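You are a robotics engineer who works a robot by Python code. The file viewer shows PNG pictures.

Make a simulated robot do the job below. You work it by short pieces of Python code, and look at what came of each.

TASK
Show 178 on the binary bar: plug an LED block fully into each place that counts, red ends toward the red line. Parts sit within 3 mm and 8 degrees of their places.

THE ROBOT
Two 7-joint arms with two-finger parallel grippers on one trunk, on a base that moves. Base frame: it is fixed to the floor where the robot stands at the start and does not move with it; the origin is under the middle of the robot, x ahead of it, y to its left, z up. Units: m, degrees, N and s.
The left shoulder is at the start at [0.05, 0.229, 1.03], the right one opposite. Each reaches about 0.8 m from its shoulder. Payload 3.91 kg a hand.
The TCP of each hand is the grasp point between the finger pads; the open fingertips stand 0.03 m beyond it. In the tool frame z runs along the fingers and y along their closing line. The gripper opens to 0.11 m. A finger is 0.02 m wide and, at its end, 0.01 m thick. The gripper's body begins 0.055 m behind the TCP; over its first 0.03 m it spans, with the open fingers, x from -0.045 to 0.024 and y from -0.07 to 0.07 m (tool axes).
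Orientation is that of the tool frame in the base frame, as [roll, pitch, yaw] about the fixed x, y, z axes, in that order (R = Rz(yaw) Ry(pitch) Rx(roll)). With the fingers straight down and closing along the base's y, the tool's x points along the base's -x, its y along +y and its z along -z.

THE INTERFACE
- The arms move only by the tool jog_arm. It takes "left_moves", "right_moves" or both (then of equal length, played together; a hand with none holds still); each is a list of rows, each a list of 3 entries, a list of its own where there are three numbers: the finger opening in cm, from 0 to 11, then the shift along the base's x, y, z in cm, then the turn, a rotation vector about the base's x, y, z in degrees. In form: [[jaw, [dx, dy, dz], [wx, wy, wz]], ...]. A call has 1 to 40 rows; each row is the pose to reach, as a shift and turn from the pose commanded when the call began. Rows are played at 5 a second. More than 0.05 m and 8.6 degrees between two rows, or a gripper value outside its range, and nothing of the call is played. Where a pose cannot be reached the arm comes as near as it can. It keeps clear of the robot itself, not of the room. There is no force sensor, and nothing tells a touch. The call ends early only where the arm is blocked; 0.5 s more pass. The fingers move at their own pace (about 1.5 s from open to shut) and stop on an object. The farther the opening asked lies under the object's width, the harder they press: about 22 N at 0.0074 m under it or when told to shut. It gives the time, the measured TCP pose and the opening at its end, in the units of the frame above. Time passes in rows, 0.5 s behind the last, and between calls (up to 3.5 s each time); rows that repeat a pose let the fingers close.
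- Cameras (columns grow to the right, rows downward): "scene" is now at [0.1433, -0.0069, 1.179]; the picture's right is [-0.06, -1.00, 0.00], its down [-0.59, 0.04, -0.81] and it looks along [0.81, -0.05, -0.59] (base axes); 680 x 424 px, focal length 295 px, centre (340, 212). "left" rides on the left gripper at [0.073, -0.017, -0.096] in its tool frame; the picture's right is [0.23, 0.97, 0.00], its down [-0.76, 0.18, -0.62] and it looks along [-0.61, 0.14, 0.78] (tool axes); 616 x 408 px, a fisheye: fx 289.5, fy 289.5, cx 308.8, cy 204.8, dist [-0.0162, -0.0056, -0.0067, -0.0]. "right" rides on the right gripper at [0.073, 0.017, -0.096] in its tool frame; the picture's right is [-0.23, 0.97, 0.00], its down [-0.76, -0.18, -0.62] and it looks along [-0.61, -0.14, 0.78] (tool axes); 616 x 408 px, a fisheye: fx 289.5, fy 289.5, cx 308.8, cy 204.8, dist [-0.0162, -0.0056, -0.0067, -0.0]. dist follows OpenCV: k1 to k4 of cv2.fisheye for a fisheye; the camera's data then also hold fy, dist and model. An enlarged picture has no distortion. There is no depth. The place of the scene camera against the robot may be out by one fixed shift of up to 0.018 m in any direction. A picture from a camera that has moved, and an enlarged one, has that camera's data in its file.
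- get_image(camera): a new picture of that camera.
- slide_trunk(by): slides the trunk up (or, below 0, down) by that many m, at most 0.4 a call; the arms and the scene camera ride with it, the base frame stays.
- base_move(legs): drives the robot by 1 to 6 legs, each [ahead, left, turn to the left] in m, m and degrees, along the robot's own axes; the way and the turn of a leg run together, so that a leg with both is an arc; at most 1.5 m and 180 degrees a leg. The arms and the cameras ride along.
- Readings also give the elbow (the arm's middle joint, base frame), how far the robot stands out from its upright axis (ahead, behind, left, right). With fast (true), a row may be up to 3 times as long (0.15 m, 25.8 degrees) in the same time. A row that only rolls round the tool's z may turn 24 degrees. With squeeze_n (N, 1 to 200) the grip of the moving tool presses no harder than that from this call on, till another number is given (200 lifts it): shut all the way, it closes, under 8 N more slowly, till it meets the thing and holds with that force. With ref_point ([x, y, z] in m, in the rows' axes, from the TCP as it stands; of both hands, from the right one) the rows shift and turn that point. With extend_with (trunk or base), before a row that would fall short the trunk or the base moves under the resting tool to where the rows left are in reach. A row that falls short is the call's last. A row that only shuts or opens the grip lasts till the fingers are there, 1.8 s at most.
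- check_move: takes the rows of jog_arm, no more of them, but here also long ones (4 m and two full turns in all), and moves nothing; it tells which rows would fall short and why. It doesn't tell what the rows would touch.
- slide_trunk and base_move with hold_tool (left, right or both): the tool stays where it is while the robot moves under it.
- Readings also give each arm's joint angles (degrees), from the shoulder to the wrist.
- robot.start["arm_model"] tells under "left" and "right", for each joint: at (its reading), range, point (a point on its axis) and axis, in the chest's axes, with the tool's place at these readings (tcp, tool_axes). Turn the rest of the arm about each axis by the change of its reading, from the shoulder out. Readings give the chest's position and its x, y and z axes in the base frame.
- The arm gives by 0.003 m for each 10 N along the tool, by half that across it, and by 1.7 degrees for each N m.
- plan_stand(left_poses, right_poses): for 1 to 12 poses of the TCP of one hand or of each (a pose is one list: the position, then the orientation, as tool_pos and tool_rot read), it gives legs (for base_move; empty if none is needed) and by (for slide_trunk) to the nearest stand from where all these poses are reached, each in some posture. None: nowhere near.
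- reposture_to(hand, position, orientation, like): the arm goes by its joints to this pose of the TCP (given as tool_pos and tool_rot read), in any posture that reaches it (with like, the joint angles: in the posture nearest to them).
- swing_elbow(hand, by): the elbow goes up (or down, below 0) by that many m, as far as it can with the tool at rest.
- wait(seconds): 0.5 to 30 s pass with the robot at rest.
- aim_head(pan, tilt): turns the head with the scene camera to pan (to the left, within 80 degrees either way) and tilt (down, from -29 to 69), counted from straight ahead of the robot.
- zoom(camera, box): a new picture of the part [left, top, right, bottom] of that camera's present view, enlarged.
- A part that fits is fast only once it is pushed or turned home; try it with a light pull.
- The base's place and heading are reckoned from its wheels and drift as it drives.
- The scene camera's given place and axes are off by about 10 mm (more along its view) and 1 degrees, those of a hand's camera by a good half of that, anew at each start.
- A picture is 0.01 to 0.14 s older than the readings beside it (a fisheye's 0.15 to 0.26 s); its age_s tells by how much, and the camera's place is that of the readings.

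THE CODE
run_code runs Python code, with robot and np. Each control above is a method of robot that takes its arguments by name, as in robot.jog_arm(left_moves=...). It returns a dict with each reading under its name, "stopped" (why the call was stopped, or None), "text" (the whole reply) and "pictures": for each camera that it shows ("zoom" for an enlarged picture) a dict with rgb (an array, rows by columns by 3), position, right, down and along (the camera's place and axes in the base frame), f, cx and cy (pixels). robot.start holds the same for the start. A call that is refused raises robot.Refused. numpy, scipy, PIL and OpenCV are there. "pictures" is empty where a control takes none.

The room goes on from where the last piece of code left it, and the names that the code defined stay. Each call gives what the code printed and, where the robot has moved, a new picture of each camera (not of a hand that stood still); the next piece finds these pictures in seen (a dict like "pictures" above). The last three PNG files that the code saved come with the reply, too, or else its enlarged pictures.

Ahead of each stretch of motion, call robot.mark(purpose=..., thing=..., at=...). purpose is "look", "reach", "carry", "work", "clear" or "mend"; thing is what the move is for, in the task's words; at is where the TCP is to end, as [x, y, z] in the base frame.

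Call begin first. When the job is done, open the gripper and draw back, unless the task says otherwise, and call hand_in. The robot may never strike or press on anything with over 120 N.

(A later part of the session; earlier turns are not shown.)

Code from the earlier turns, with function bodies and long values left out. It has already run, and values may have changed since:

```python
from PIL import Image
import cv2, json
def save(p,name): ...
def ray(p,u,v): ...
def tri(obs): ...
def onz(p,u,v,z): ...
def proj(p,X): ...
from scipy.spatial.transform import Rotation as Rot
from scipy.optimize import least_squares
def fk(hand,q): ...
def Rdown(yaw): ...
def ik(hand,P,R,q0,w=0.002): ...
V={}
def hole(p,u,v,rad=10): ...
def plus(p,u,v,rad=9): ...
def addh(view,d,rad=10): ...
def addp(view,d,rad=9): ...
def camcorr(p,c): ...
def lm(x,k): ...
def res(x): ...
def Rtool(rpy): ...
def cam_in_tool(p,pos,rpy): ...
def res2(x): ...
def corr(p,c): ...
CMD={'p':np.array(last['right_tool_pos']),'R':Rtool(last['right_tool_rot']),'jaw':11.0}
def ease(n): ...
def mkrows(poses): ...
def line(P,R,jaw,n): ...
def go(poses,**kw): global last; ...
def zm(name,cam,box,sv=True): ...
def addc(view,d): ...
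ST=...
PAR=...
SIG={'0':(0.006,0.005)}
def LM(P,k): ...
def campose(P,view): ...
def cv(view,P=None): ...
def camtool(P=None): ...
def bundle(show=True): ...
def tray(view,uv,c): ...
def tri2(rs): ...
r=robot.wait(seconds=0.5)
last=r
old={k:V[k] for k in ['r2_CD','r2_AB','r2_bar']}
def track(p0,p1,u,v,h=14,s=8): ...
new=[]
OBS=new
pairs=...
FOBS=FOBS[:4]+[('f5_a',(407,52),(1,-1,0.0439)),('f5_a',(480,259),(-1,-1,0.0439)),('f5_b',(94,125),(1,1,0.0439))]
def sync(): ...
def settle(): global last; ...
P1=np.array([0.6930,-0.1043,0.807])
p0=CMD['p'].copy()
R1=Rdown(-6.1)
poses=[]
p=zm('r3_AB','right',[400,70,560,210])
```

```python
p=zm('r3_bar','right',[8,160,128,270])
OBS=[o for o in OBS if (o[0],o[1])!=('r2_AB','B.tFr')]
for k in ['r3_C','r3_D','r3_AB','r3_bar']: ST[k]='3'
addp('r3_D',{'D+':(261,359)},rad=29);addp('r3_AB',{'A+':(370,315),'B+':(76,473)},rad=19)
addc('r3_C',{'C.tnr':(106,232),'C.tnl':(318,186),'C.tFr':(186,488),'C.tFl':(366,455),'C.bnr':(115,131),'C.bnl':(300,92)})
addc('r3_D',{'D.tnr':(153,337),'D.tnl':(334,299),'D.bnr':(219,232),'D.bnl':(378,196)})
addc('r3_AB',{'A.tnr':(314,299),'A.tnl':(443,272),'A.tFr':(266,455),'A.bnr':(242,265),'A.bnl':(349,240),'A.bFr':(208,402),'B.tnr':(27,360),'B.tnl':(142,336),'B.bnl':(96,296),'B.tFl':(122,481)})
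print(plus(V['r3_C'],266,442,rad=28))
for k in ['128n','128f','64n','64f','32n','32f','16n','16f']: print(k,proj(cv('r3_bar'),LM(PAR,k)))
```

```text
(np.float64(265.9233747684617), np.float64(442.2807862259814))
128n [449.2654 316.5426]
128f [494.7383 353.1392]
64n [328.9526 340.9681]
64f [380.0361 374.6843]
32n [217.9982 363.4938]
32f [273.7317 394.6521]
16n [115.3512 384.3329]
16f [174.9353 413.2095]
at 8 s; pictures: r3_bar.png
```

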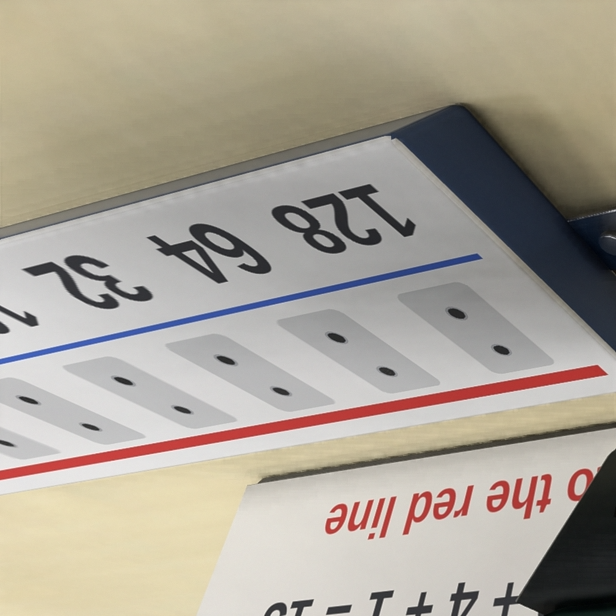

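```python
addp('r3_C',{'C+':(266,442)},rad=28)
addh('r3_bar',{'128n':(457,314),'128f':(502,350),'64n':(337,338),'64f':(387,372),'32n':(226,360),'32f':(281,391),'16n':(123,381),'16f':(182,410),'8n':(28,399),'8f':(91,427)},rad=15)
bundle()
def toolpose(view):
    o,R=campose(PAR,view);t,r=camtool();Rt=R@r.T;return o-Rt@t,Rt
tp,Rt=toolpose('r3_C');print(tp,Rot.from_matrix(Rt).as_euler('xyz',degrees=True))
print('block top centre in tool',Rt.T@(np.r_[PAR['C'][:2],PAR['blk'][0]]-tp))
```

```text
bar [ 0.6853 -0.2969  0.774  -0.1042  0.0522  0.0191] +- [0.001  0.0009 0.0017 0.0037 0.0002 0.0001]
A [ 0.7044  0.0002 -0.1099] +- [0.0009 0.0006 0.0086]
B [ 0.6987 -0.0517 -0.1035] +- [0.0008 0.0005 0.0075]
C [ 0.6934 -0.1037 -0.1078] +- [0.0008 0.0005 0.0052]
D [ 0.6881 -0.1559 -0.1108] +- [0.0008 0.0006 0.0092]
blk [0.7939 0.0355 0.0215 0.024  0.0127] +- [0.0016 0.0002 0.0002 0.0003 0.0001]
cam [-0.0064 -0.0002  0.0021 -0.0031  0.0008  0.0035] +- [0.0004 0.0007 0.0014 0.0023 0.0025 0.0028]
fing [ 0.0097  0.0005 -0.0001] +- [0.0002 0.0004 0.001 ]
st1 [-0.0073  0.0008  0.0004  0.002  -0.0006 -0.0009] +- 
st0 [ 0.0013 -0.0011 -0.      0.0001  0.0001 -0.0014] +- 
st2 [ 0.0002  0.0006 -0.0005 -0.      0.0001  0.0001] +- 
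st3 [-0.0002 -0.0006  0.0004 -0.0005 -0.0001  0.0003] +- 
yaws [np.float64(-6.3), np.float64(-5.93), np.float64(-6.18), np.float64(-6.35)] -5.971659297276938 cam in tool [ 0.0726  0.0098 -0.0942] [-0.1781  0.0469  0.2034]
rms 0.5335949214854263
  out ('r2_AB', 'A.tFl') [ 2.2554 -0.2927]
  out ('r3_C', 'C+') [-0.2843 -2.312 ]
fing res [-0.0245  0.2251  0.1333  0.0664  0.1457  0.2424 -0.0708  0.2205 -0.0158
 -0.2741  0.0031 -0.1927 -0.2645 -0.2965]
[ 0.6933 -0.103   0.8066] [179.9238   0.132  174.1533]
block top centre in tool [-0.0001 -0.0006  0.0127]
at 8 s; pictures: none, as the robot has not moved
```

```python
robot.mark(purpose='reach',thing='LED block (third in the rack)',at=[0.693,-0.1038,0.8075])
go([(0.0,CMD['p']+[0,-0.0005,0],CMD['R'])]);settle()
p=zm('r4_C','right',[265,105,405,245]);p=zm('s4_C','scene',[175,135,275,205])
```

```text
stopped None t 9.0 pos [0.6919, -0.1049, 0.8071] rot [179.9, 0.2, 174.2] gap 0.0211
 err mm [-1.1 -0.1  0.1] deg [ 0.08 -0.21  0.3 ] q [91.2, 9.8, -97.5, 82.2, -88.0, 82.8, -102.1] chest [0.2234, -0.1193, 1.0283]
rest 9.5 [0.692, -0.105, 0.8071] [179.9, 0.2, 174.2] 0.0211
at 10 s; pictures: scene, right, r4_C.png, s4_C.png
```

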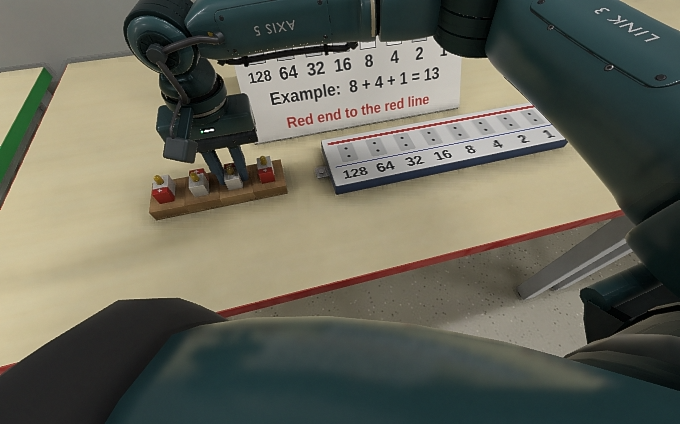

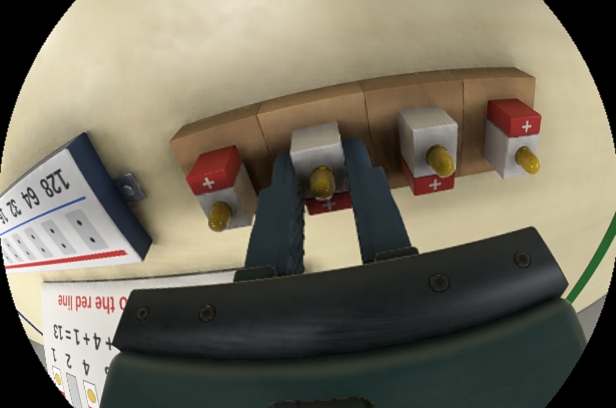

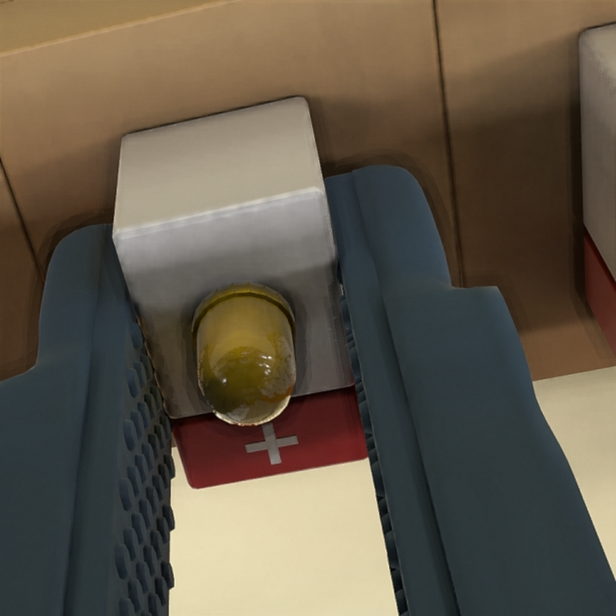

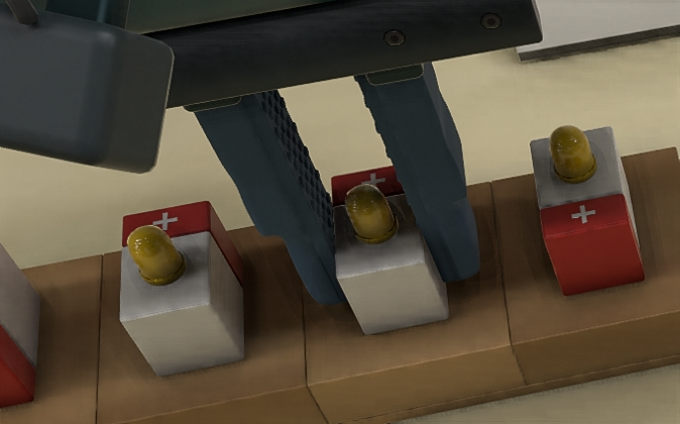

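```python
GR={'C':dict(CMD)}
robot.mark(purpose='carry',thing='LED block to place 128',at=[0.6853,-0.2969,0.811])
go(line(CMD['p']+[0,0,0.045],CMD['R'],0.0,6));settle()
p=zm('r5_C','right',[265,65,405,245]);p=zm('s5_C','scene',[175,130,275,200]);p=zm('l5_C','left',[0,95,90,185])
```

```text
stopped None t 11.1 pos [0.6919, -0.1055, 0.8516] rot [179.9, 0.2, 174.2] gap 0.0211
 err mm [-1.1 -0.7 -0.4] deg [ 0.08 -0.21  0.3 ] q [95.2, 10.2, -94.4, 82.6, -84.7, 87.0, -102.3] chest [0.2234, -0.1193, 1.0283]
rest 11.6 [0.692, -0.1053, 0.8515] [179.9, 0.2, 174.2] 0.0211
at 12 s; pictures: scene, right, r5_C.png, s5_C.png, l5_C.png
```

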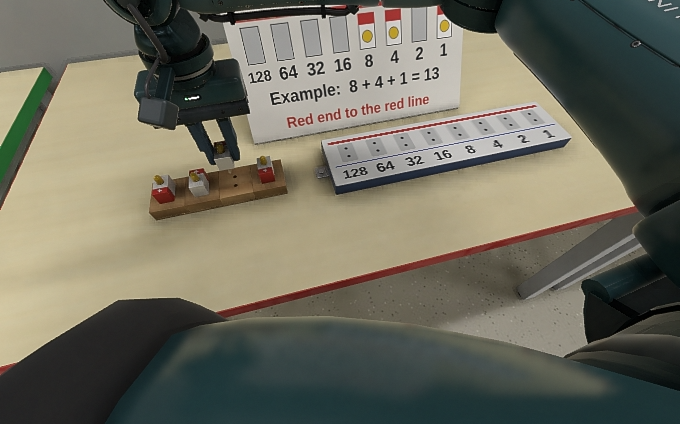

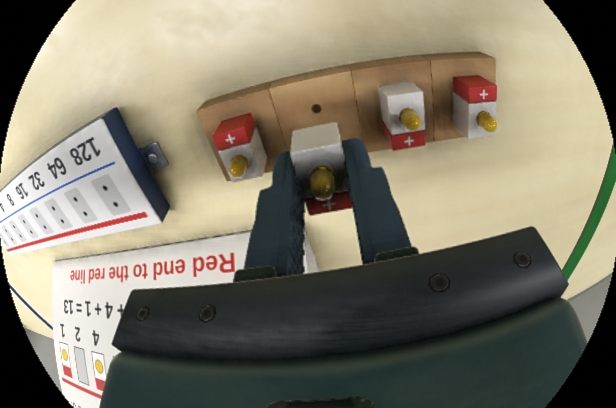

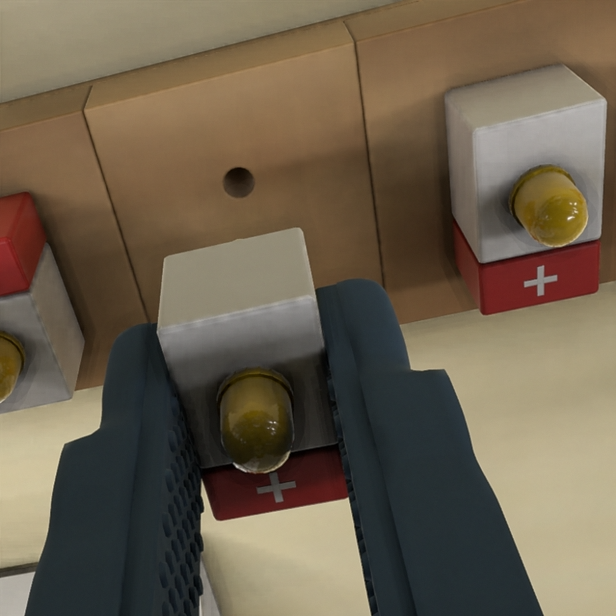

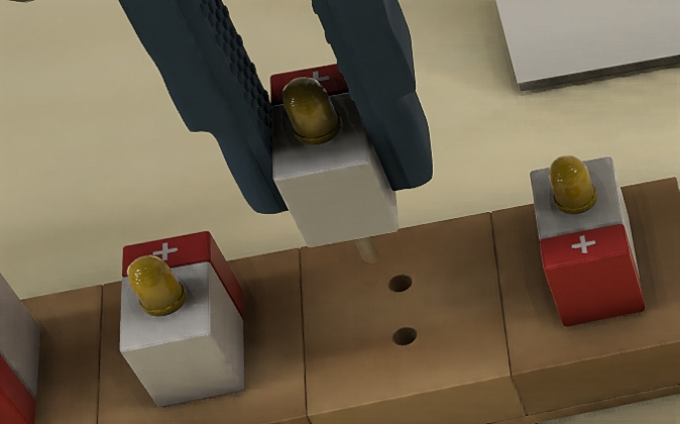

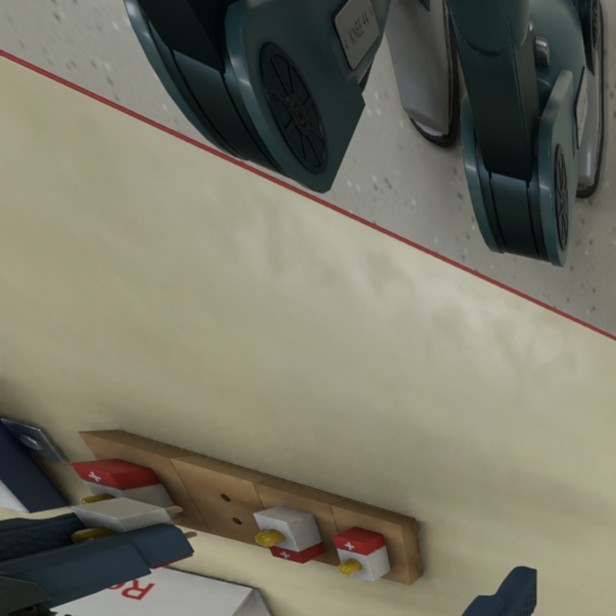

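```python
from scipy.interpolate import CubicSpline, PchipInterpolator
def path(way,n,R1=None,jaw=None,rs=(0,1),js=(0,1),rotvec=None):
    # smooth path through way points; the turn and the jaw change within the given parts of the way
    W=np.vstack([CMD['p']]+[np.array(w,float) for w in way]);d=np.r_[0,np.cumsum(np.linalg.norm(np.diff(W,axis=0),axis=1))]
    sp=PchipInterpolator(d/d[-1],W)
    w=np.zeros(3) if R1 is None else Rot.from_matrix(R1@CMD['R'].T).as_rotvec()
    if rotvec is not None: w=np.array(rotvec)
    jaw=CMD['jaw'] if jaw is None else jaw
    cl=lambda s,r:float(np.clip((s-r[0])/(r[1]-r[0]),0,1))
    return [(CMD['jaw']+(jaw-CMD['jaw'])*cl(s,js),sp(s),Rot.from_rotvec(w*cl(s,rs)).as_matrix()@CMD['R']) for s in ease(n)]
def place(k):
    return (LM(PAR,k+'n')+LM(PAR,k+'f'))/2
addh('r5_C',{'Chn':(238,182)},rad=24) if False else None
d128=place('128')-np.r_[PAR['C'][:2],PAR['blk'][0]-PAR['blk'][3]]
print('shift from the rack seat to 128',d128)
seat=GR['C']['p']+d128;print(seat)
hov=seat+[0,0,0.031]
p0=CMD['p']
poses=path([p0+[0,-0.015,0.02],p0+[-0.002,-0.06,0.03],hov+[0,0.05,0.03],hov],10,R1=Rdown(-6.1))
for q in poses: print(q[1])
go(poses);settle()
p=zm('r6_C','right',[265,85,405,245]);p=zm('r6_L','right',[90,100,290,240]);p=zm('s6','scene',[305,110,405,180])
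```

```text
shift from the rack seat to 128 [-0.0081 -0.1932  0.004 ]
[ 0.6849 -0.298   0.811 ]
[ 0.693  -0.1074  0.8572]
[ 0.693  -0.1166  0.8698]
[ 0.6925 -0.1367  0.8781]
[ 0.6909 -0.1674  0.882 ]
[ 0.688  -0.2006  0.8799]
[ 0.6853 -0.2335  0.875 ]
[ 0.6849 -0.2609  0.8676]
[ 0.6849 -0.2813  0.8554]
[ 0.6849 -0.2938  0.8455]
[ 0.6849 -0.298   0.842 ]
stopped None t 14.2 pos [0.6821, -0.2984, 0.8431] rot [179.9, 0.2, 174.2] gap 0.0211
 err mm [-2.8 -0.4  1.1] deg [ 0.08 -0.21  0.3 ] q [95.1, 42.9, -96.7, 102.4, -87.2, 85.9, -115.1] chest [0.2227, -0.1189, 1.0339]
rest 14.7 [0.6823, -0.2982, 0.8434] [179.9, 0.2, 174.2] 0.0211
at 15 s; pictures: scene, right, r6_C.png, r6_L.png, s6.png
```

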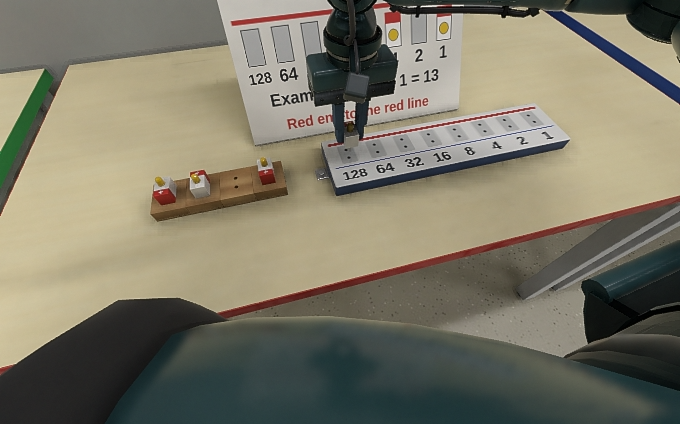

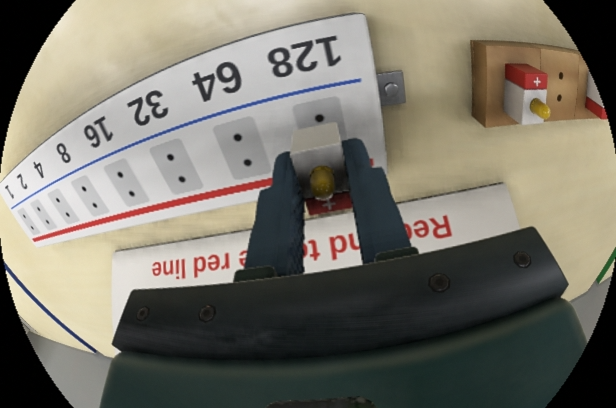

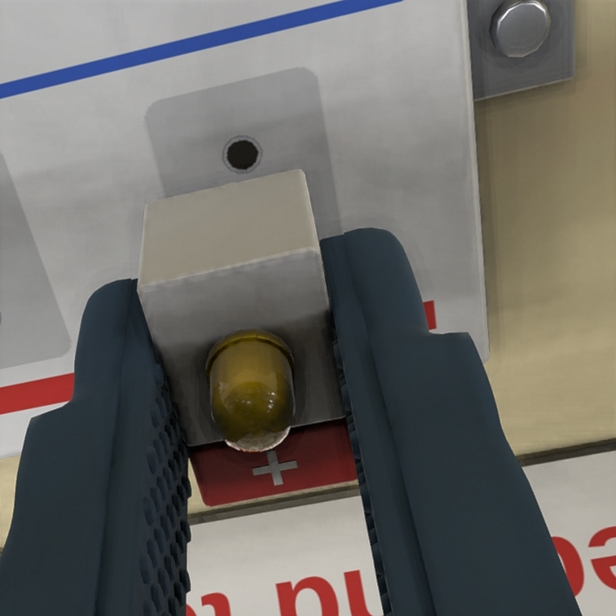

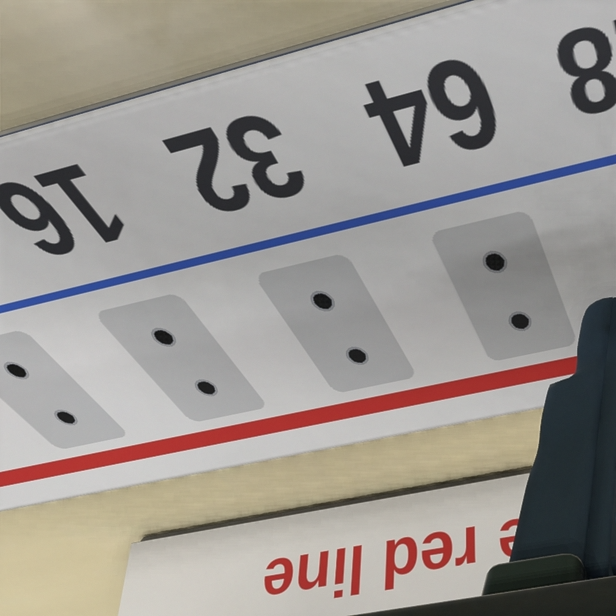

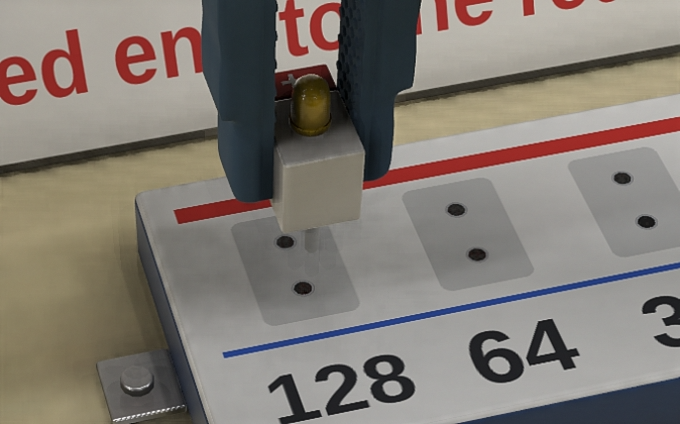

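```python
p=zm('r6_R','right',[465,35,590,140])
PAR['rz']=[0.0]
ST['r5_C']='5';ST['r6_C']='6';ST['r6_L']='6';ST['r6_R']='6'
addh('r5_C',{'Chn':(238,182)},rad=24);addp('r5_C',{'B+':(540,281)},rad=19)
addc('r5_C',{'B.tnr':(474,127),'B.tnl':(607,99),'B.tFr':(483,315),'B.tFl':(599,291),'B.bnr':(444,94),'B.bnl':(565,64)})
addh('r6_C',{'128n':(242,154)},rad=26)
addh('r6_L',{'64n':(494,262),'64f':(520,321),'32n':(322,301),'32f':(357,356),'16n':(163,337),'16f':(206,388),'8n':(16,370),'8f':(66,417)},rad=15)
for k in ['D+','Chn','Chf']: print(k,proj(cv('r6_R'),LM(PAR,k)))
```

```text
D+ [283.9731 499.8401]
Chn [371.5889 465.8616]
Chf [345.1413 516.0004]
at 15 s; pictures: r6_R.png
```

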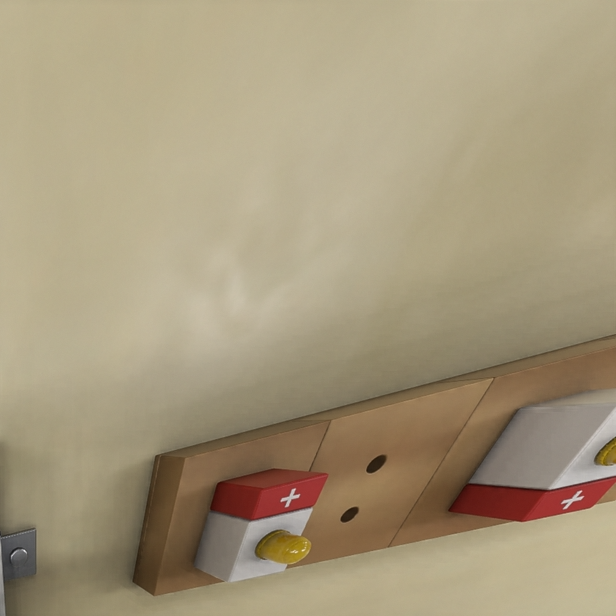

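```python
addp('r6_R',{'D+':(290,498),'B+':(572,499)},rad=11)
OBS+= [('r6_R','Chn',376.3,463.5),('r6_R','Chf',349.5,514.3)]
for s_ in '2356': SIG[s_]=(0.0007,0.003)
bundle()
def blockpts(k,red=1):
    zt,L,W,H,a=PAR['blk']
    if k=='+': return np.array([a*red,0,0])
    if k[0]=='p': return np.array([PAR['bar'][5]/2*(1 if k[1]=='f' else -1),0,-H-float(k[2:] or 0)/1000])
    return np.array([L/2*(1 if k[1]=='F' else -1),W/2*(1 if k[2]=='l' else -1),0 if k[0]=='t' else -H])
F0=np.diag([-1.,1,-1])
def held(view,obs,prior,sig=(0.002,0.002,0.0005,0.005,0.005,0.01)):
    o,R=camtool();p=V[view]
    def f(x):
        Rb=Rot.from_rotvec(x[3:]).as_matrix()@F0;out=[]
        for k,uv in obs.items():
            c=R.T@(x[:3]+Rb@blockpts(k)-o);s=0.8 if k=='+' else 2.0
            out+=[(p['cx']+p['f']*c[0]/c[2]-uv[0])/s,(p['cy']+p['f']*c[1]/c[2]-uv[1])/s]
        return np.r_[out,(x-prior)/np.array(sig)]
    s=least_squares(f,np.array(prior,float),x_scale=0.001);print(view,'held',(s.x[:3]*1000).round(2),np.degrees(s.x[3:]).round(2),'res',s.fun.round(1));return s.x
def heldworld(view,h,k):
    tp,Rt=toolpose(view);return tp+Rt@(h[:3]+Rot.from_rotvec(h[3:]).as_matrix()@F0@blockpts(k))
tp,Rt=toolpose('r3_C');b0=Rt.T@(np.r_[PAR['C'][:2],PAR['blk'][0]]-tp);w0=Rot.from_matrix(Rt.T@Rot.from_euler('z',PAR['C'][2]).as_matrix()@F0).as_rotvec();print(b0,np.degrees(w0))
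pr=np.r_[b0,w0]
h3=held('r3_C',{'tnr':(106,232),'tnl':(318,186),'tFr':(186,488),'tFl':(366,455),'bnr':(115,131),'bnl':(300,92),'+':plus(V['r3_C'],266,442,28)},pr)
h4=held('r4_C',{'tnr':(112,234),'tnl':(325,189),'bnr':(121,137),'bnl':(305,95),'tFr':(191,490),'+':plus(V['r4_C'],272,444,28)},pr)
h6=held('r6_C',{'tnr':(137,285),'tnl':(319,246),'bnr':(146,204),'bnl':(302,168),'tFr':(204,507),'+':plus(V['r6_C'],275,468,24)},pr)
for k in 'nf':
    print(k,'pin root - hole mm',((heldworld('r6_C',h6,'p'+k)-LM(PAR,'128'+k))*1000).round(2),' at the rack:',((heldworld('r5_C',h6,'p'+k)-LM(PAR,'Ch'+k))*1000).round(2))
tp,Rt=toolpose('r6_C');print(tp,Rot.from_matrix(Rt).as_euler('xyz',degrees=True))
print('pin axis',(heldworld('r6_C',h6,'pn100')-heldworld('r6_C',h6,'pn'))*10)
```

```text
bar [ 0.6845 -0.2958  0.7753 -0.1063  0.052   0.019 ] +- [0.0009 0.0007 0.0016 0.003  0.0002 0.0001]
A [ 0.704  -0.0003 -0.1124] +- [0.0009 0.0007 0.0083]
B [ 0.6983 -0.0519 -0.1051] +- [0.0009 0.0006 0.0058]
C [ 0.6929 -0.1036 -0.1094] +- [0.0008 0.0005 0.0047]
D [ 0.6875 -0.1554 -0.1122] +- [0.0008 0.0005 0.0091]
blk [0.7951 0.0353 0.0214 0.0238 0.0126] +- [0.0016 0.0002 0.0001 0.0002 0.0001]
cam [-0.0062 -0.0002  0.0021 -0.0023 -0.0007  0.004 ] +- [0.0004 0.0007 0.0014 0.0021 0.0023 0.0024]
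fing [ 0.0097  0.0005 -0.0001] +- [0.0002 0.0004 0.001 ]
st1 [-0.0072  0.0023  0.0003  0.002  -0.0006 -0.0019] +- 
st0 [ 0.0028  0.0006 -0.0001  0.0001  0.0002 -0.0029] +- 
st2 [ 0.      0.0007 -0.0003 -0.0001 -0.0002 -0.0008] +- 
st3 [-0.0003 -0.0005  0.001  -0.0003 -0.0008 -0.0006] +- 
rz [-0.0007] +- [0.0003]
st5 [ 0.0001  0.     -0.0005 -0.001   0.0006  0.0024] +- 
st6 [ 0.0003 -0.0002 -0.0002 -0.0004 -0.0001  0.0013] +- 
yaws [np.float64(-6.44), np.float64(-6.02), np.float64(-6.27), np.float64(-6.43)] -6.089730663201669 cam in tool [ 0.0724  0.01   -0.0943] [-0.1312 -0.0417  0.2265]
rms 0.5203981648433699
  out ('r2_AB', 'A.tFl') [ 2.3282 -0.2542]
  out ('r3_C', 'C+') [-0.2646 -2.5585]
fing res [ 0.0106  0.328   0.1844  0.1368  0.1232  0.1295 -0.0136  0.1217 -0.0471
 -0.2195  0.0123 -0.1604 -0.3419 -0.3241]
[ 0.0003 -0.0006  0.0122] [0.0933 0.1688 0.3758]
r3_C held [ 0.54 -0.47 11.76] [0.12 0.17 0.38] res [ 0.2 -0.3 -0.4  0.7 -0.4  0.6 -0.6  1.3  0.7  0.4 -0.7 -0.2  0.5 -1.1
  0.1  0.  -0.8  0.1  0.  -0. ]
r4_C held [ 0.02  0.06 11.72] [0.14 0.02 0.42] res [ 0.5  0.4 -0.7  1.   0.6 -0.9 -0.5  0.2 -0.2  1.1  0.1 -0.9 -0.2  0.3
 -0.9  0.1 -0.5  0.1]
r6_C held [ 0.11  0.06 11.76] [ 0.12 -0.14  0.34] res [ 0.3  1.1 -0.   1.6 -0.1 -1.   0.1 -0.2  0.4  1.1 -0.3 -1.3 -0.1  0.3
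 -0.8  0.1 -1.1 -0.1]
n pin root - hole mm [-0.99 -1.71 31.54]  at the rack: [ 0.41 -0.82 46.53]
f pin root - hole mm [-1.   -1.76 31.66]  at the rack: [ 0.42 -0.75 46.64]
[ 0.6834 -0.2976  0.8424] [179.8998   0.2231 174.0845]
pin axis [ 0.0062 -0.0011 -1.    ]
at 15 s; pictures: none, as the robot has not moved
```

```python
def fitscene(view,obs):
    p=V[view]
    def f(c):
        q=corr(p,c);return np.r_[np.concatenate([(proj(q,X)-uv)/0.5 for X,uv in obs]),(c-SC)/np.r_[[0.004]*3,[0.01]*3]]
    s=least_squares(f,SC.copy(),x_scale=0.001);print('scene fit',s.x,'res',s.fun[:2*len(obs)].round(1));return corr(p,s.x),s.x
SC=np.array([-0.0033,-0.0125,0.0129,*np.radians([-1.6,0.62,0.62])])
p=zm('s6_wide','scene',[140,90,580,235],sv=False)
ob=[(LM(PAR,k),np.array(hole(V['s6'],*uv,rad=11))) for k,uv in {'128n':(303,288),'128f':(285,242),'64n':(477,254),'64f':(456,210),'32n':(646,222),'32f':(623,178)}.items()]
q,cs=fitscene('s6',ob)
im=cv2.resize(V['s6']['rgb'].astype(np.uint8)[120:320,220:420],None,fx=4,fy=4,interpolation=cv2.INTER_CUBIC)
for k in ['tnr','tnl','bnr','bnl','pn10','pn14','pn18']:
    uv=proj(q,heldworld('r6_C',h6,k));print(k,uv);cv2.circle(im,(int((uv[0]-220+.5)*4),int((uv[1]-120+.5)*4)),3,(255,0,0),-1)
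Image.fromarray(np.clip((im.astype(float)-60)*1.9,0,255).astype(np.uint8)).save('ov.png')
```

```text
scene fit [-0.0027 -0.0071  0.0078 -0.0281  0.0122  0.0107] res [ 0.2  0.7 -0.3 -0.5  0.2  0.3 -0.1 -0.6  0.   0.5 -0.  -0.4]
tnr [365.754  151.6411]
tnl [284.8495 166.2715]
bnr [360.3996 219.875 ]
bnl [282.8673 234.3326]
pn10 [312.0735 233.0726]
pn14 [311.5659 243.6581]
pn18 [311.0652 254.0999]
at 15 s; pictures: ov.png
```

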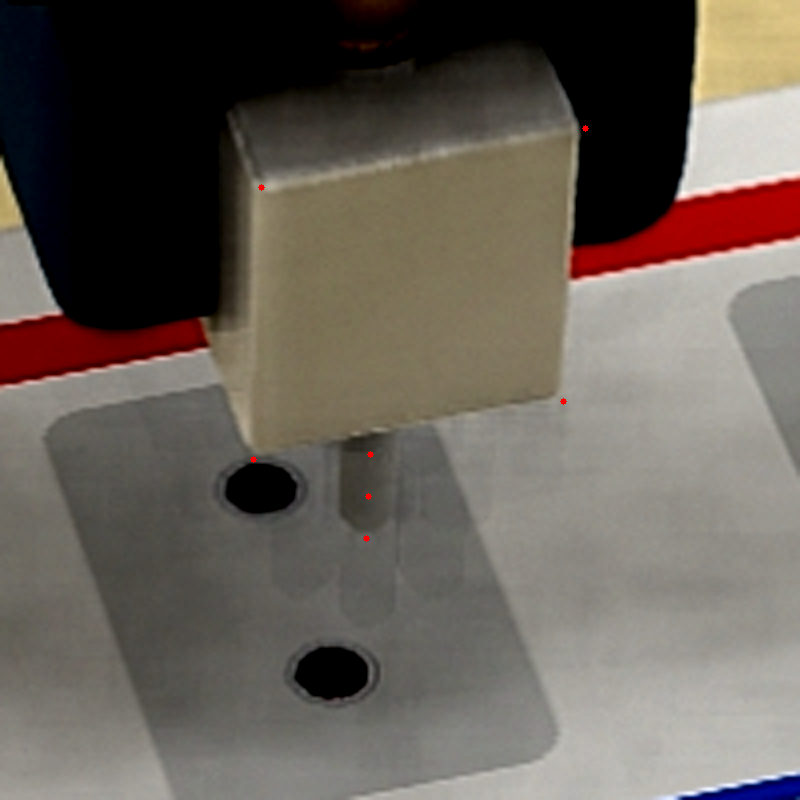

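```python
go(line(CMD['p']+[0.0009,0.0016,-0.0125],CMD['R'],0.0,3));settle()
p=zm('r7_L','right',[90,110,290,250]);p=zm('r7_C','right',[265,85,405,245]);p=zm('s7','scene',[305,110,405,180])
```

```text
stopped None t 15.5 pos [0.6872, -0.2963, 0.8297] rot [179.9, 0.2, 174.2] gap 0.0211
 err mm [1.4 0.1 0.2] deg [ 0.08 -0.21  0.3 ] q [93.7, 42.2, -97.2, 101.5, -88.4, 84.6, -115.3] chest [0.2228, -0.1189, 1.0339]
rest 16.0 [0.6869, -0.2963, 0.8297] [179.9, 0.2, 174.2] 0.0211
at 16 s; pictures: scene, right, r7_L.png, r7_C.png, s7.png
```

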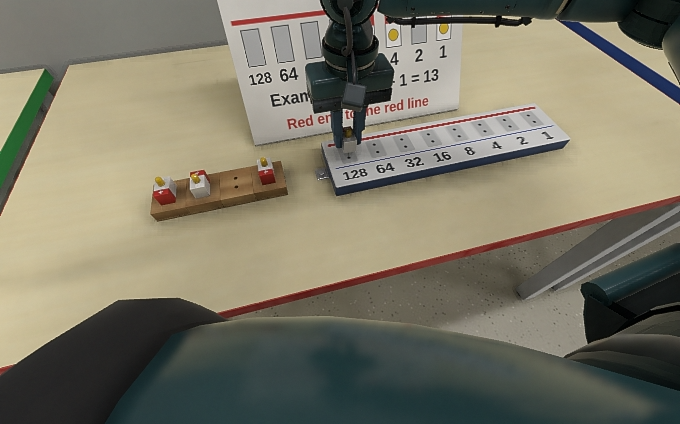

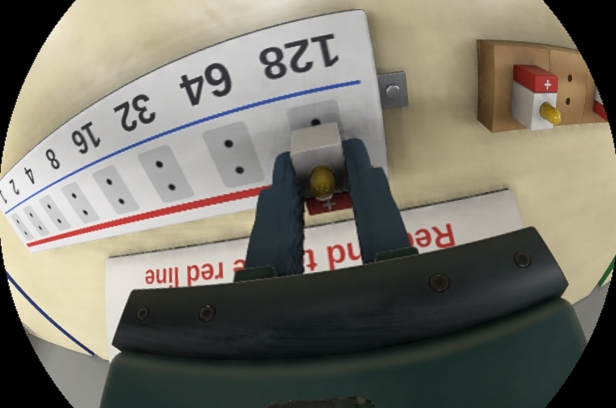

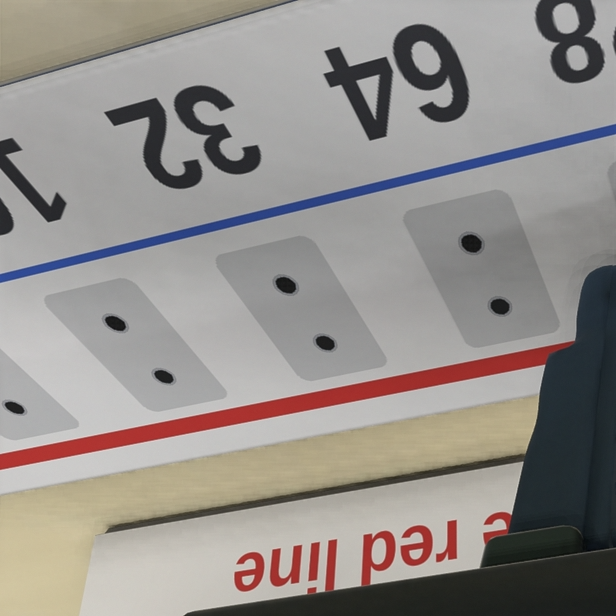

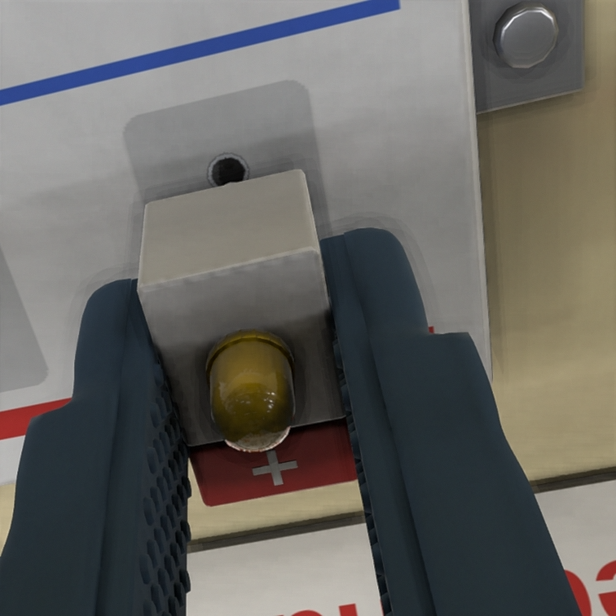

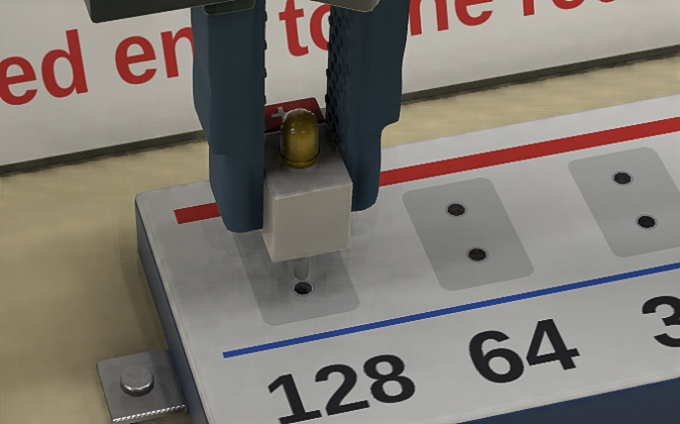

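```python
def station(sid,views,sig=(0.002,0.003)):
    for v in views: ST[v]=sid
    SIG[sid]=sig
station('7',['r7_L','r7_C'])
addh('r7_L',{'64n':(471,243),'64f':(500,306),'32n':(286,285),'32f':(325,343),'16n':(116,323),'16f':(164,376),'8f':(14,408)},rad=14)
OBS.append(('r7_C','128n',228.3,172.0))
bundle(False)
def report(view,h,pl):
    e=[(heldworld(view,h,'p'+k)-LM(PAR,pl+k))*1000 for k in 'nf'];tip=[(heldworld(view,h,'p'+k+'16')-LM(PAR,pl+k))*1000 for k in 'nf']
    tp,Rt=toolpose(view)
    print(view,'root-hole',e[0].round(2),e[1].round(2),'tip-hole',tip[0].round(2),tip[1].round(2),'tool',tp,Rot.from_matrix(Rt).as_euler('xyz',degrees=True).round(2));return (tip[0]+tip[1])/2000
report('r6_C',h6,'128');e=report('r7_C',h6,'128');print(PAR['st7'])
def overlay(sview,q,view,h,ctr,name='ov.png',ks=['tnr','tnl','bnr','bnl','pn10','pn16'],gain=1.7):
    u0,v0=int(ctr[0])-100,int(ctr[1])-100
    a=np.pad(V[sview]['rgb'].astype(np.uint8),((100,100),(100,100),(0,0)))[v0+100:v0+300,u0+100:u0+300]
    im=cv2.resize(a,None,fx=4,fy=4,interpolation=cv2.INTER_CUBIC);im=np.clip((im.astype(float)-50)*gain,0,255).astype(np.uint8)
    for k in ks:
        uv=proj(q,heldworld(view,h,k));cv2.circle(im,(int((uv[0]-u0+.5)*4),int((uv[1]-v0+.5)*4)),3,(255,0,0),-1)
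    Image.fromarray(im).save(name)
ob=[(LM(PAR,k),np.array(hole(V['s7'],*uv,rad=11))) for k,uv in {'128n':(303,288),'64n':(477,254),'64f':(456,210),'32n':(646,222),'32f':(623,178)}.items()]
SC=cs;q,cs=fitscene('s7',ob);overlay('s7',q,'r7_C',h6,(305,240))
```

```text
r6_C root-hole [-1.03 -1.7  31.61] [-1.04 -1.75 31.73] tip-hole [-0.93 -1.71 15.61] [-0.94 -1.77 15.73] tool [ 0.6834 -0.2977  0.8424] [179.88   0.22 174.09]
r7_C root-hole [ 1.95 -0.04 18.87] [ 1.94 -0.09 18.99] tip-hole [ 2.05 -0.05  2.87] [ 2.04 -0.11  2.99] tool [ 0.6864 -0.296   0.8296] [179.9    0.21 174.08]
[ 0.0001  0.001   0.0008 -0.0018 -0.0001  0.0001]
scene fit [-0.002  -0.0057  0.0079 -0.0256  0.0109  0.0106] res [ 0.2  0.1  0.   0.2 -0.3 -0.5  0.   0.4  0.  -0.3]
at 16 s; pictures: ov.png
```

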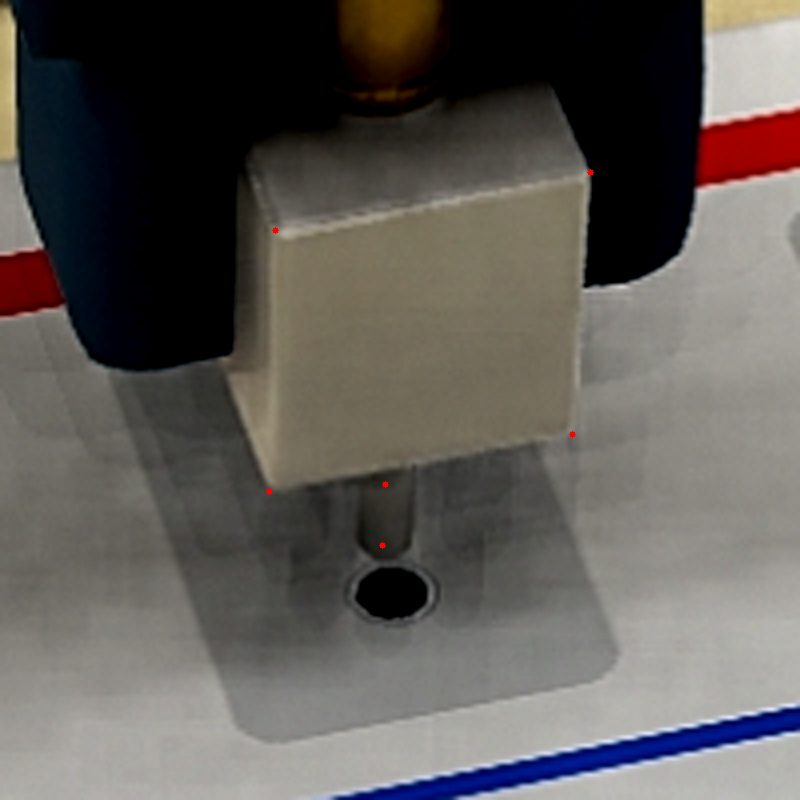

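```python
def autoholes(view,keys,rad=14,lim=12):
    q=cv(view);n=0
    for k in keys:
        uv=proj(q,LM(PAR,k));H,W=V[view]['rgb'].shape[:2]
        if not(rad<uv[0]<W-rad and rad<uv[1]<H-rad): continue
        u,v=hole(V[view],*uv,rad=rad+6);u,v=hole(V[view],u,v,rad=rad)
        g=V[view]['rgb'][int(round(v)),int(round(u))].mean()
        if np.hypot(u-uv[0],v-uv[1])<lim+8 and g<70: OBS.append((view,k,u,v));n+=1
        else: print('skip',k,uv,u,v,g)
    return n
go(line(CMD['p']+[-0.0015,0.0,-0.0005],CMD['R'],0.0,2));settle()
p=zm('r8_L','right',[90,110,290,250],sv=False);p=zm('r8_C','right',[265,85,405,245]);p=zm('s8','scene',[305,110,405,180],sv=False)
station('8',['r8_L','r8_C']);print(autoholes('r8_L',[a+b for a in ['64','32','16','8'] for b in 'nf']))
bundle(False);e=report('r8_C',h6,'128');overlay('s8',q,'r8_C',h6,(305,240))
```

```text
stopped None t 16.6 pos [0.6837, -0.2975, 0.8291] rot [179.9, 0.2, 174.2] gap 0.0211
 err mm [-0.6 -1.1  0.1] deg [ 0.08 -0.21  0.3 ] q [93.7, 42.6, -97.3, 102.2, -88.5, 84.5, -115.0] chest [0.2227, -0.1189, 1.0339]
rest 17.1 [0.6836, -0.2976, 0.829] [179.9, 0.2, 174.2] 0.0211
7
r8_C root-hole [-0.4  -0.97 18.04] [-0.41 -1.02 18.13] tip-hole [-0.32 -0.98  2.04] [-0.32 -1.03  2.13] tool [ 0.6842 -0.2971  0.8286] [179.88   0.16 174.12]
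at 17 s; pictures: scene, r8_C.png, ov.png
```

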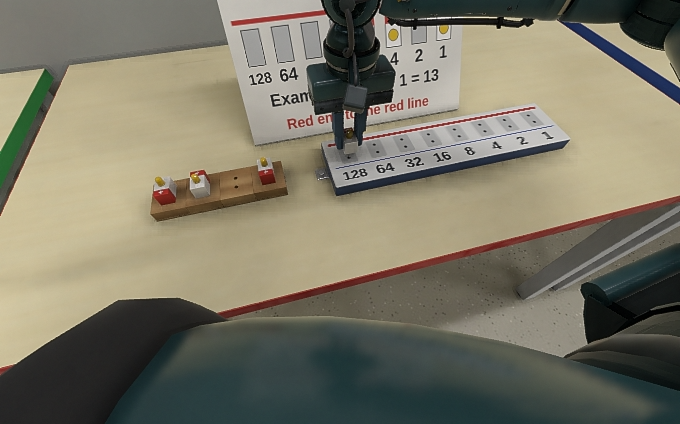

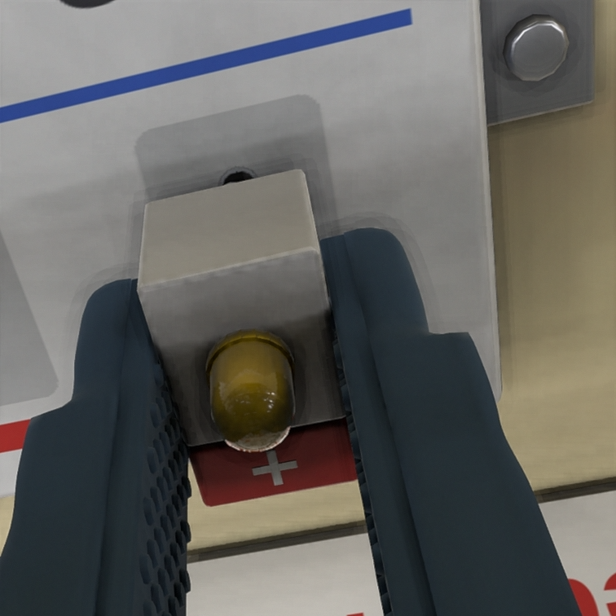

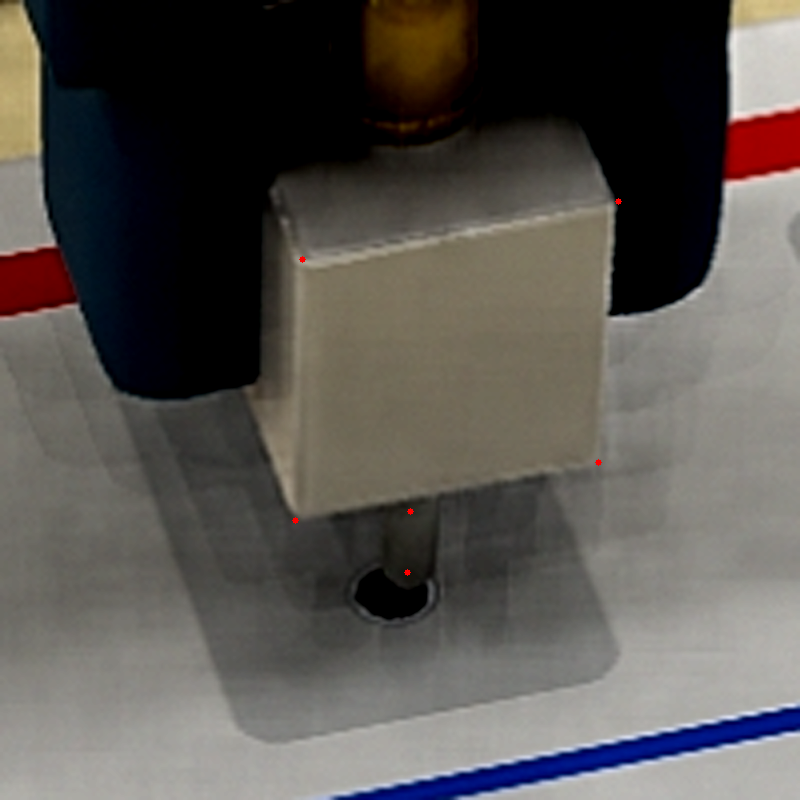

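```python
robot.mark(purpose='work',thing='plug the LED block into place 128',at=[0.6846,-0.296,0.811])
p0=CMD['p'].copy();R=CMD['R']
go([(0,p0+[0.0003,0.0008,-0.0006],R),(0,p0+[0.0003,0.0008,-0.002],R),(0,p0+[0.0003,0.0008,-0.0045],R),(0,p0+[0.0003,0.0008,-0.007],R)]);settle()
p=zm('r9_L','right',[90,110,290,250],sv=False);p=zm('r9_C','right',[265,85,405,245]);p=zm('s9','scene',[305,110,405,180],sv=False)
station('9',['r9_L','r9_C']);print(autoholes('r9_L',[a+b for a in ['64','32','16','8'] for b in 'nf']))
bundle(False);e=report('r9_C',h6,'128');overlay('s9',q,'r9_C',h6,(305,240))
```

```text
stopped None t 18.2 pos [0.684, -0.2962, 0.8228] rot [179.9, 0.2, 174.2] gap 0.0211
 err mm [-0.6 -0.6  0.8] deg [ 0.08 -0.21  0.3 ] q [93.0, 42.3, -97.6, 101.9, -89.1, 84.0, -114.9] chest [0.2228, -0.119, 1.0339]
rest 18.7 [0.684, -0.2962, 0.8229] [179.9, 0.2, 174.2] 0.0211
6
r9_C root-hole [-0.19  0.35 11.49] [-0.2   0.3  11.57] tip-hole [-0.12  0.34 -4.51] [-0.13  0.29 -4.43] tool [ 0.6846 -0.2958  0.822 ] [179.89   0.12 174.15]
at 19 s; pictures: scene, right, r9_C.png, ov.png
```

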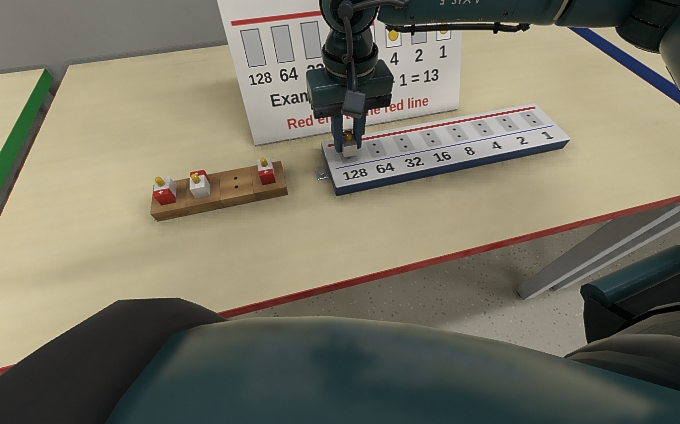

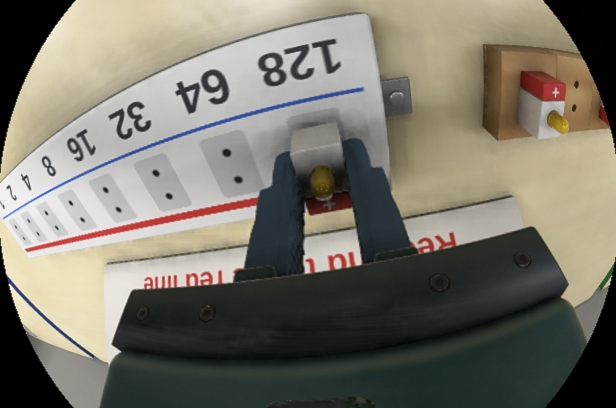

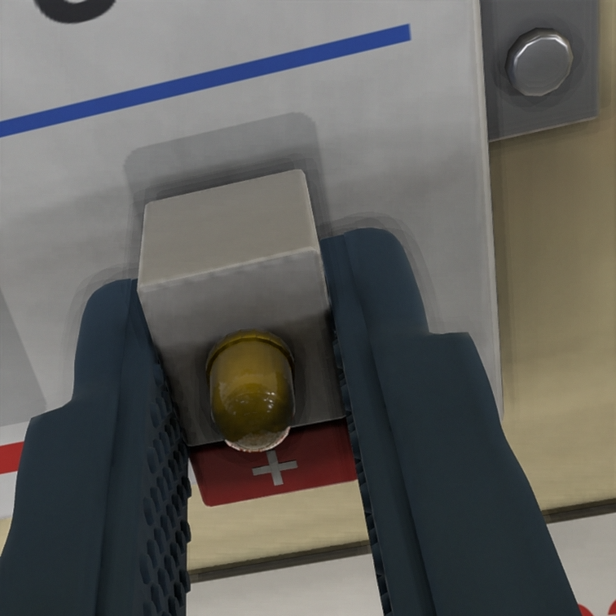

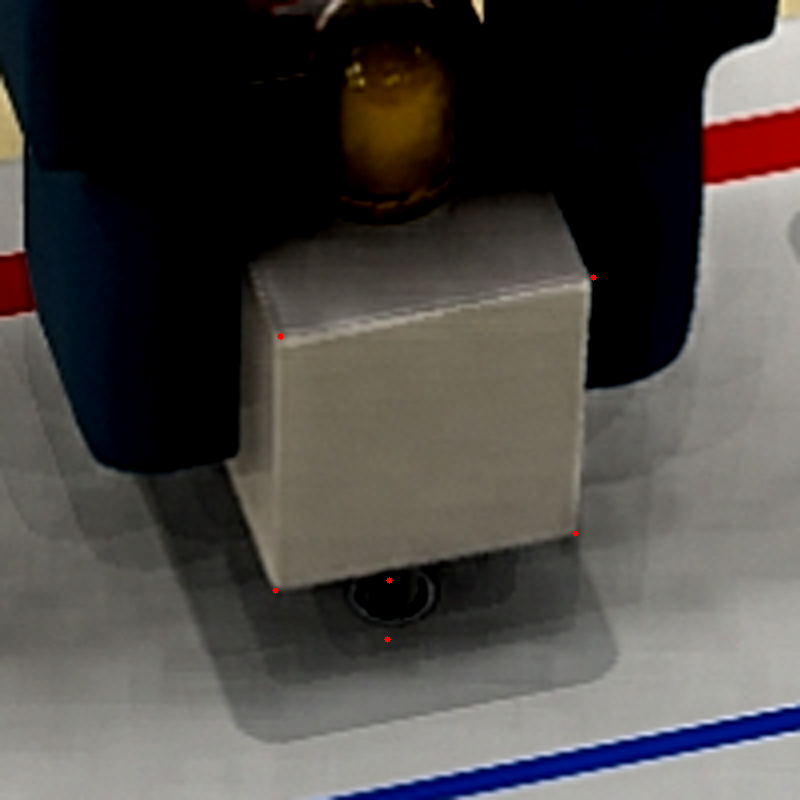

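```python
def look(sid,pl,h,nb,sbox,ctr=None,Lbox=[90,110,290,260]):
    zm(f'r{sid}_L','right',Lbox,sv=False);zm(f'r{sid}_C','right',[265,85,405,245]);zm(f's{sid}','scene',sbox)
    station(sid,[f'r{sid}_L',f'r{sid}_C'],sig=(0.003,0.006));print('holes',autoholes(f'r{sid}_L',[a+b for a in nb for b in 'nf']))
    bundle(False);return report(f'r{sid}_C',h,pl)
p0=CMD['p'].copy();R=CMD['R']
go([(0,p0+[0,0,-d],R) for d in [0.003,0.007,0.0105,0.013,0.015,0.0165]]);settle()
look('10','128',h6,['64','32','16','8'],[305,110,405,180])
print(plus(V['r9_C'],275,468,24),plus(V['r10_C'],275,468,24))
```

```text
stopped None t 20.1 pos [0.6839, -0.2961, 0.8116] rot [179.9, 0.3, 174.2] gap 0.0211
 err mm [-0.7 -0.5  6.1] deg [ 0.07 -0.31  0.3 ] q [91.7, 42.2, -98.0, 101.7, -90.3, 82.8, -114.9] chest [0.2219, -0.1187, 1.0325]
rest 20.6 [0.6839, -0.2961, 0.8116] [179.9, 0.3, 174.2] 0.0211
holes 6
r10_C root-hole [-0.26  0.19  0.91] [-0.26  0.13  1.05] tip-hole [ -0.14   0.16 -15.09] [ -0.14   0.11 -14.95] tool [ 0.6844 -0.296   0.8115] [179.92   0.3  174.14]
(np.float64(274.5794046015484), np.float64(468.7865695198444)) (np.float64(271.5073597279572), np.float64(463.460140879281))
at 21 s; pictures: scene, right, r10_C.png, s10.png
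```

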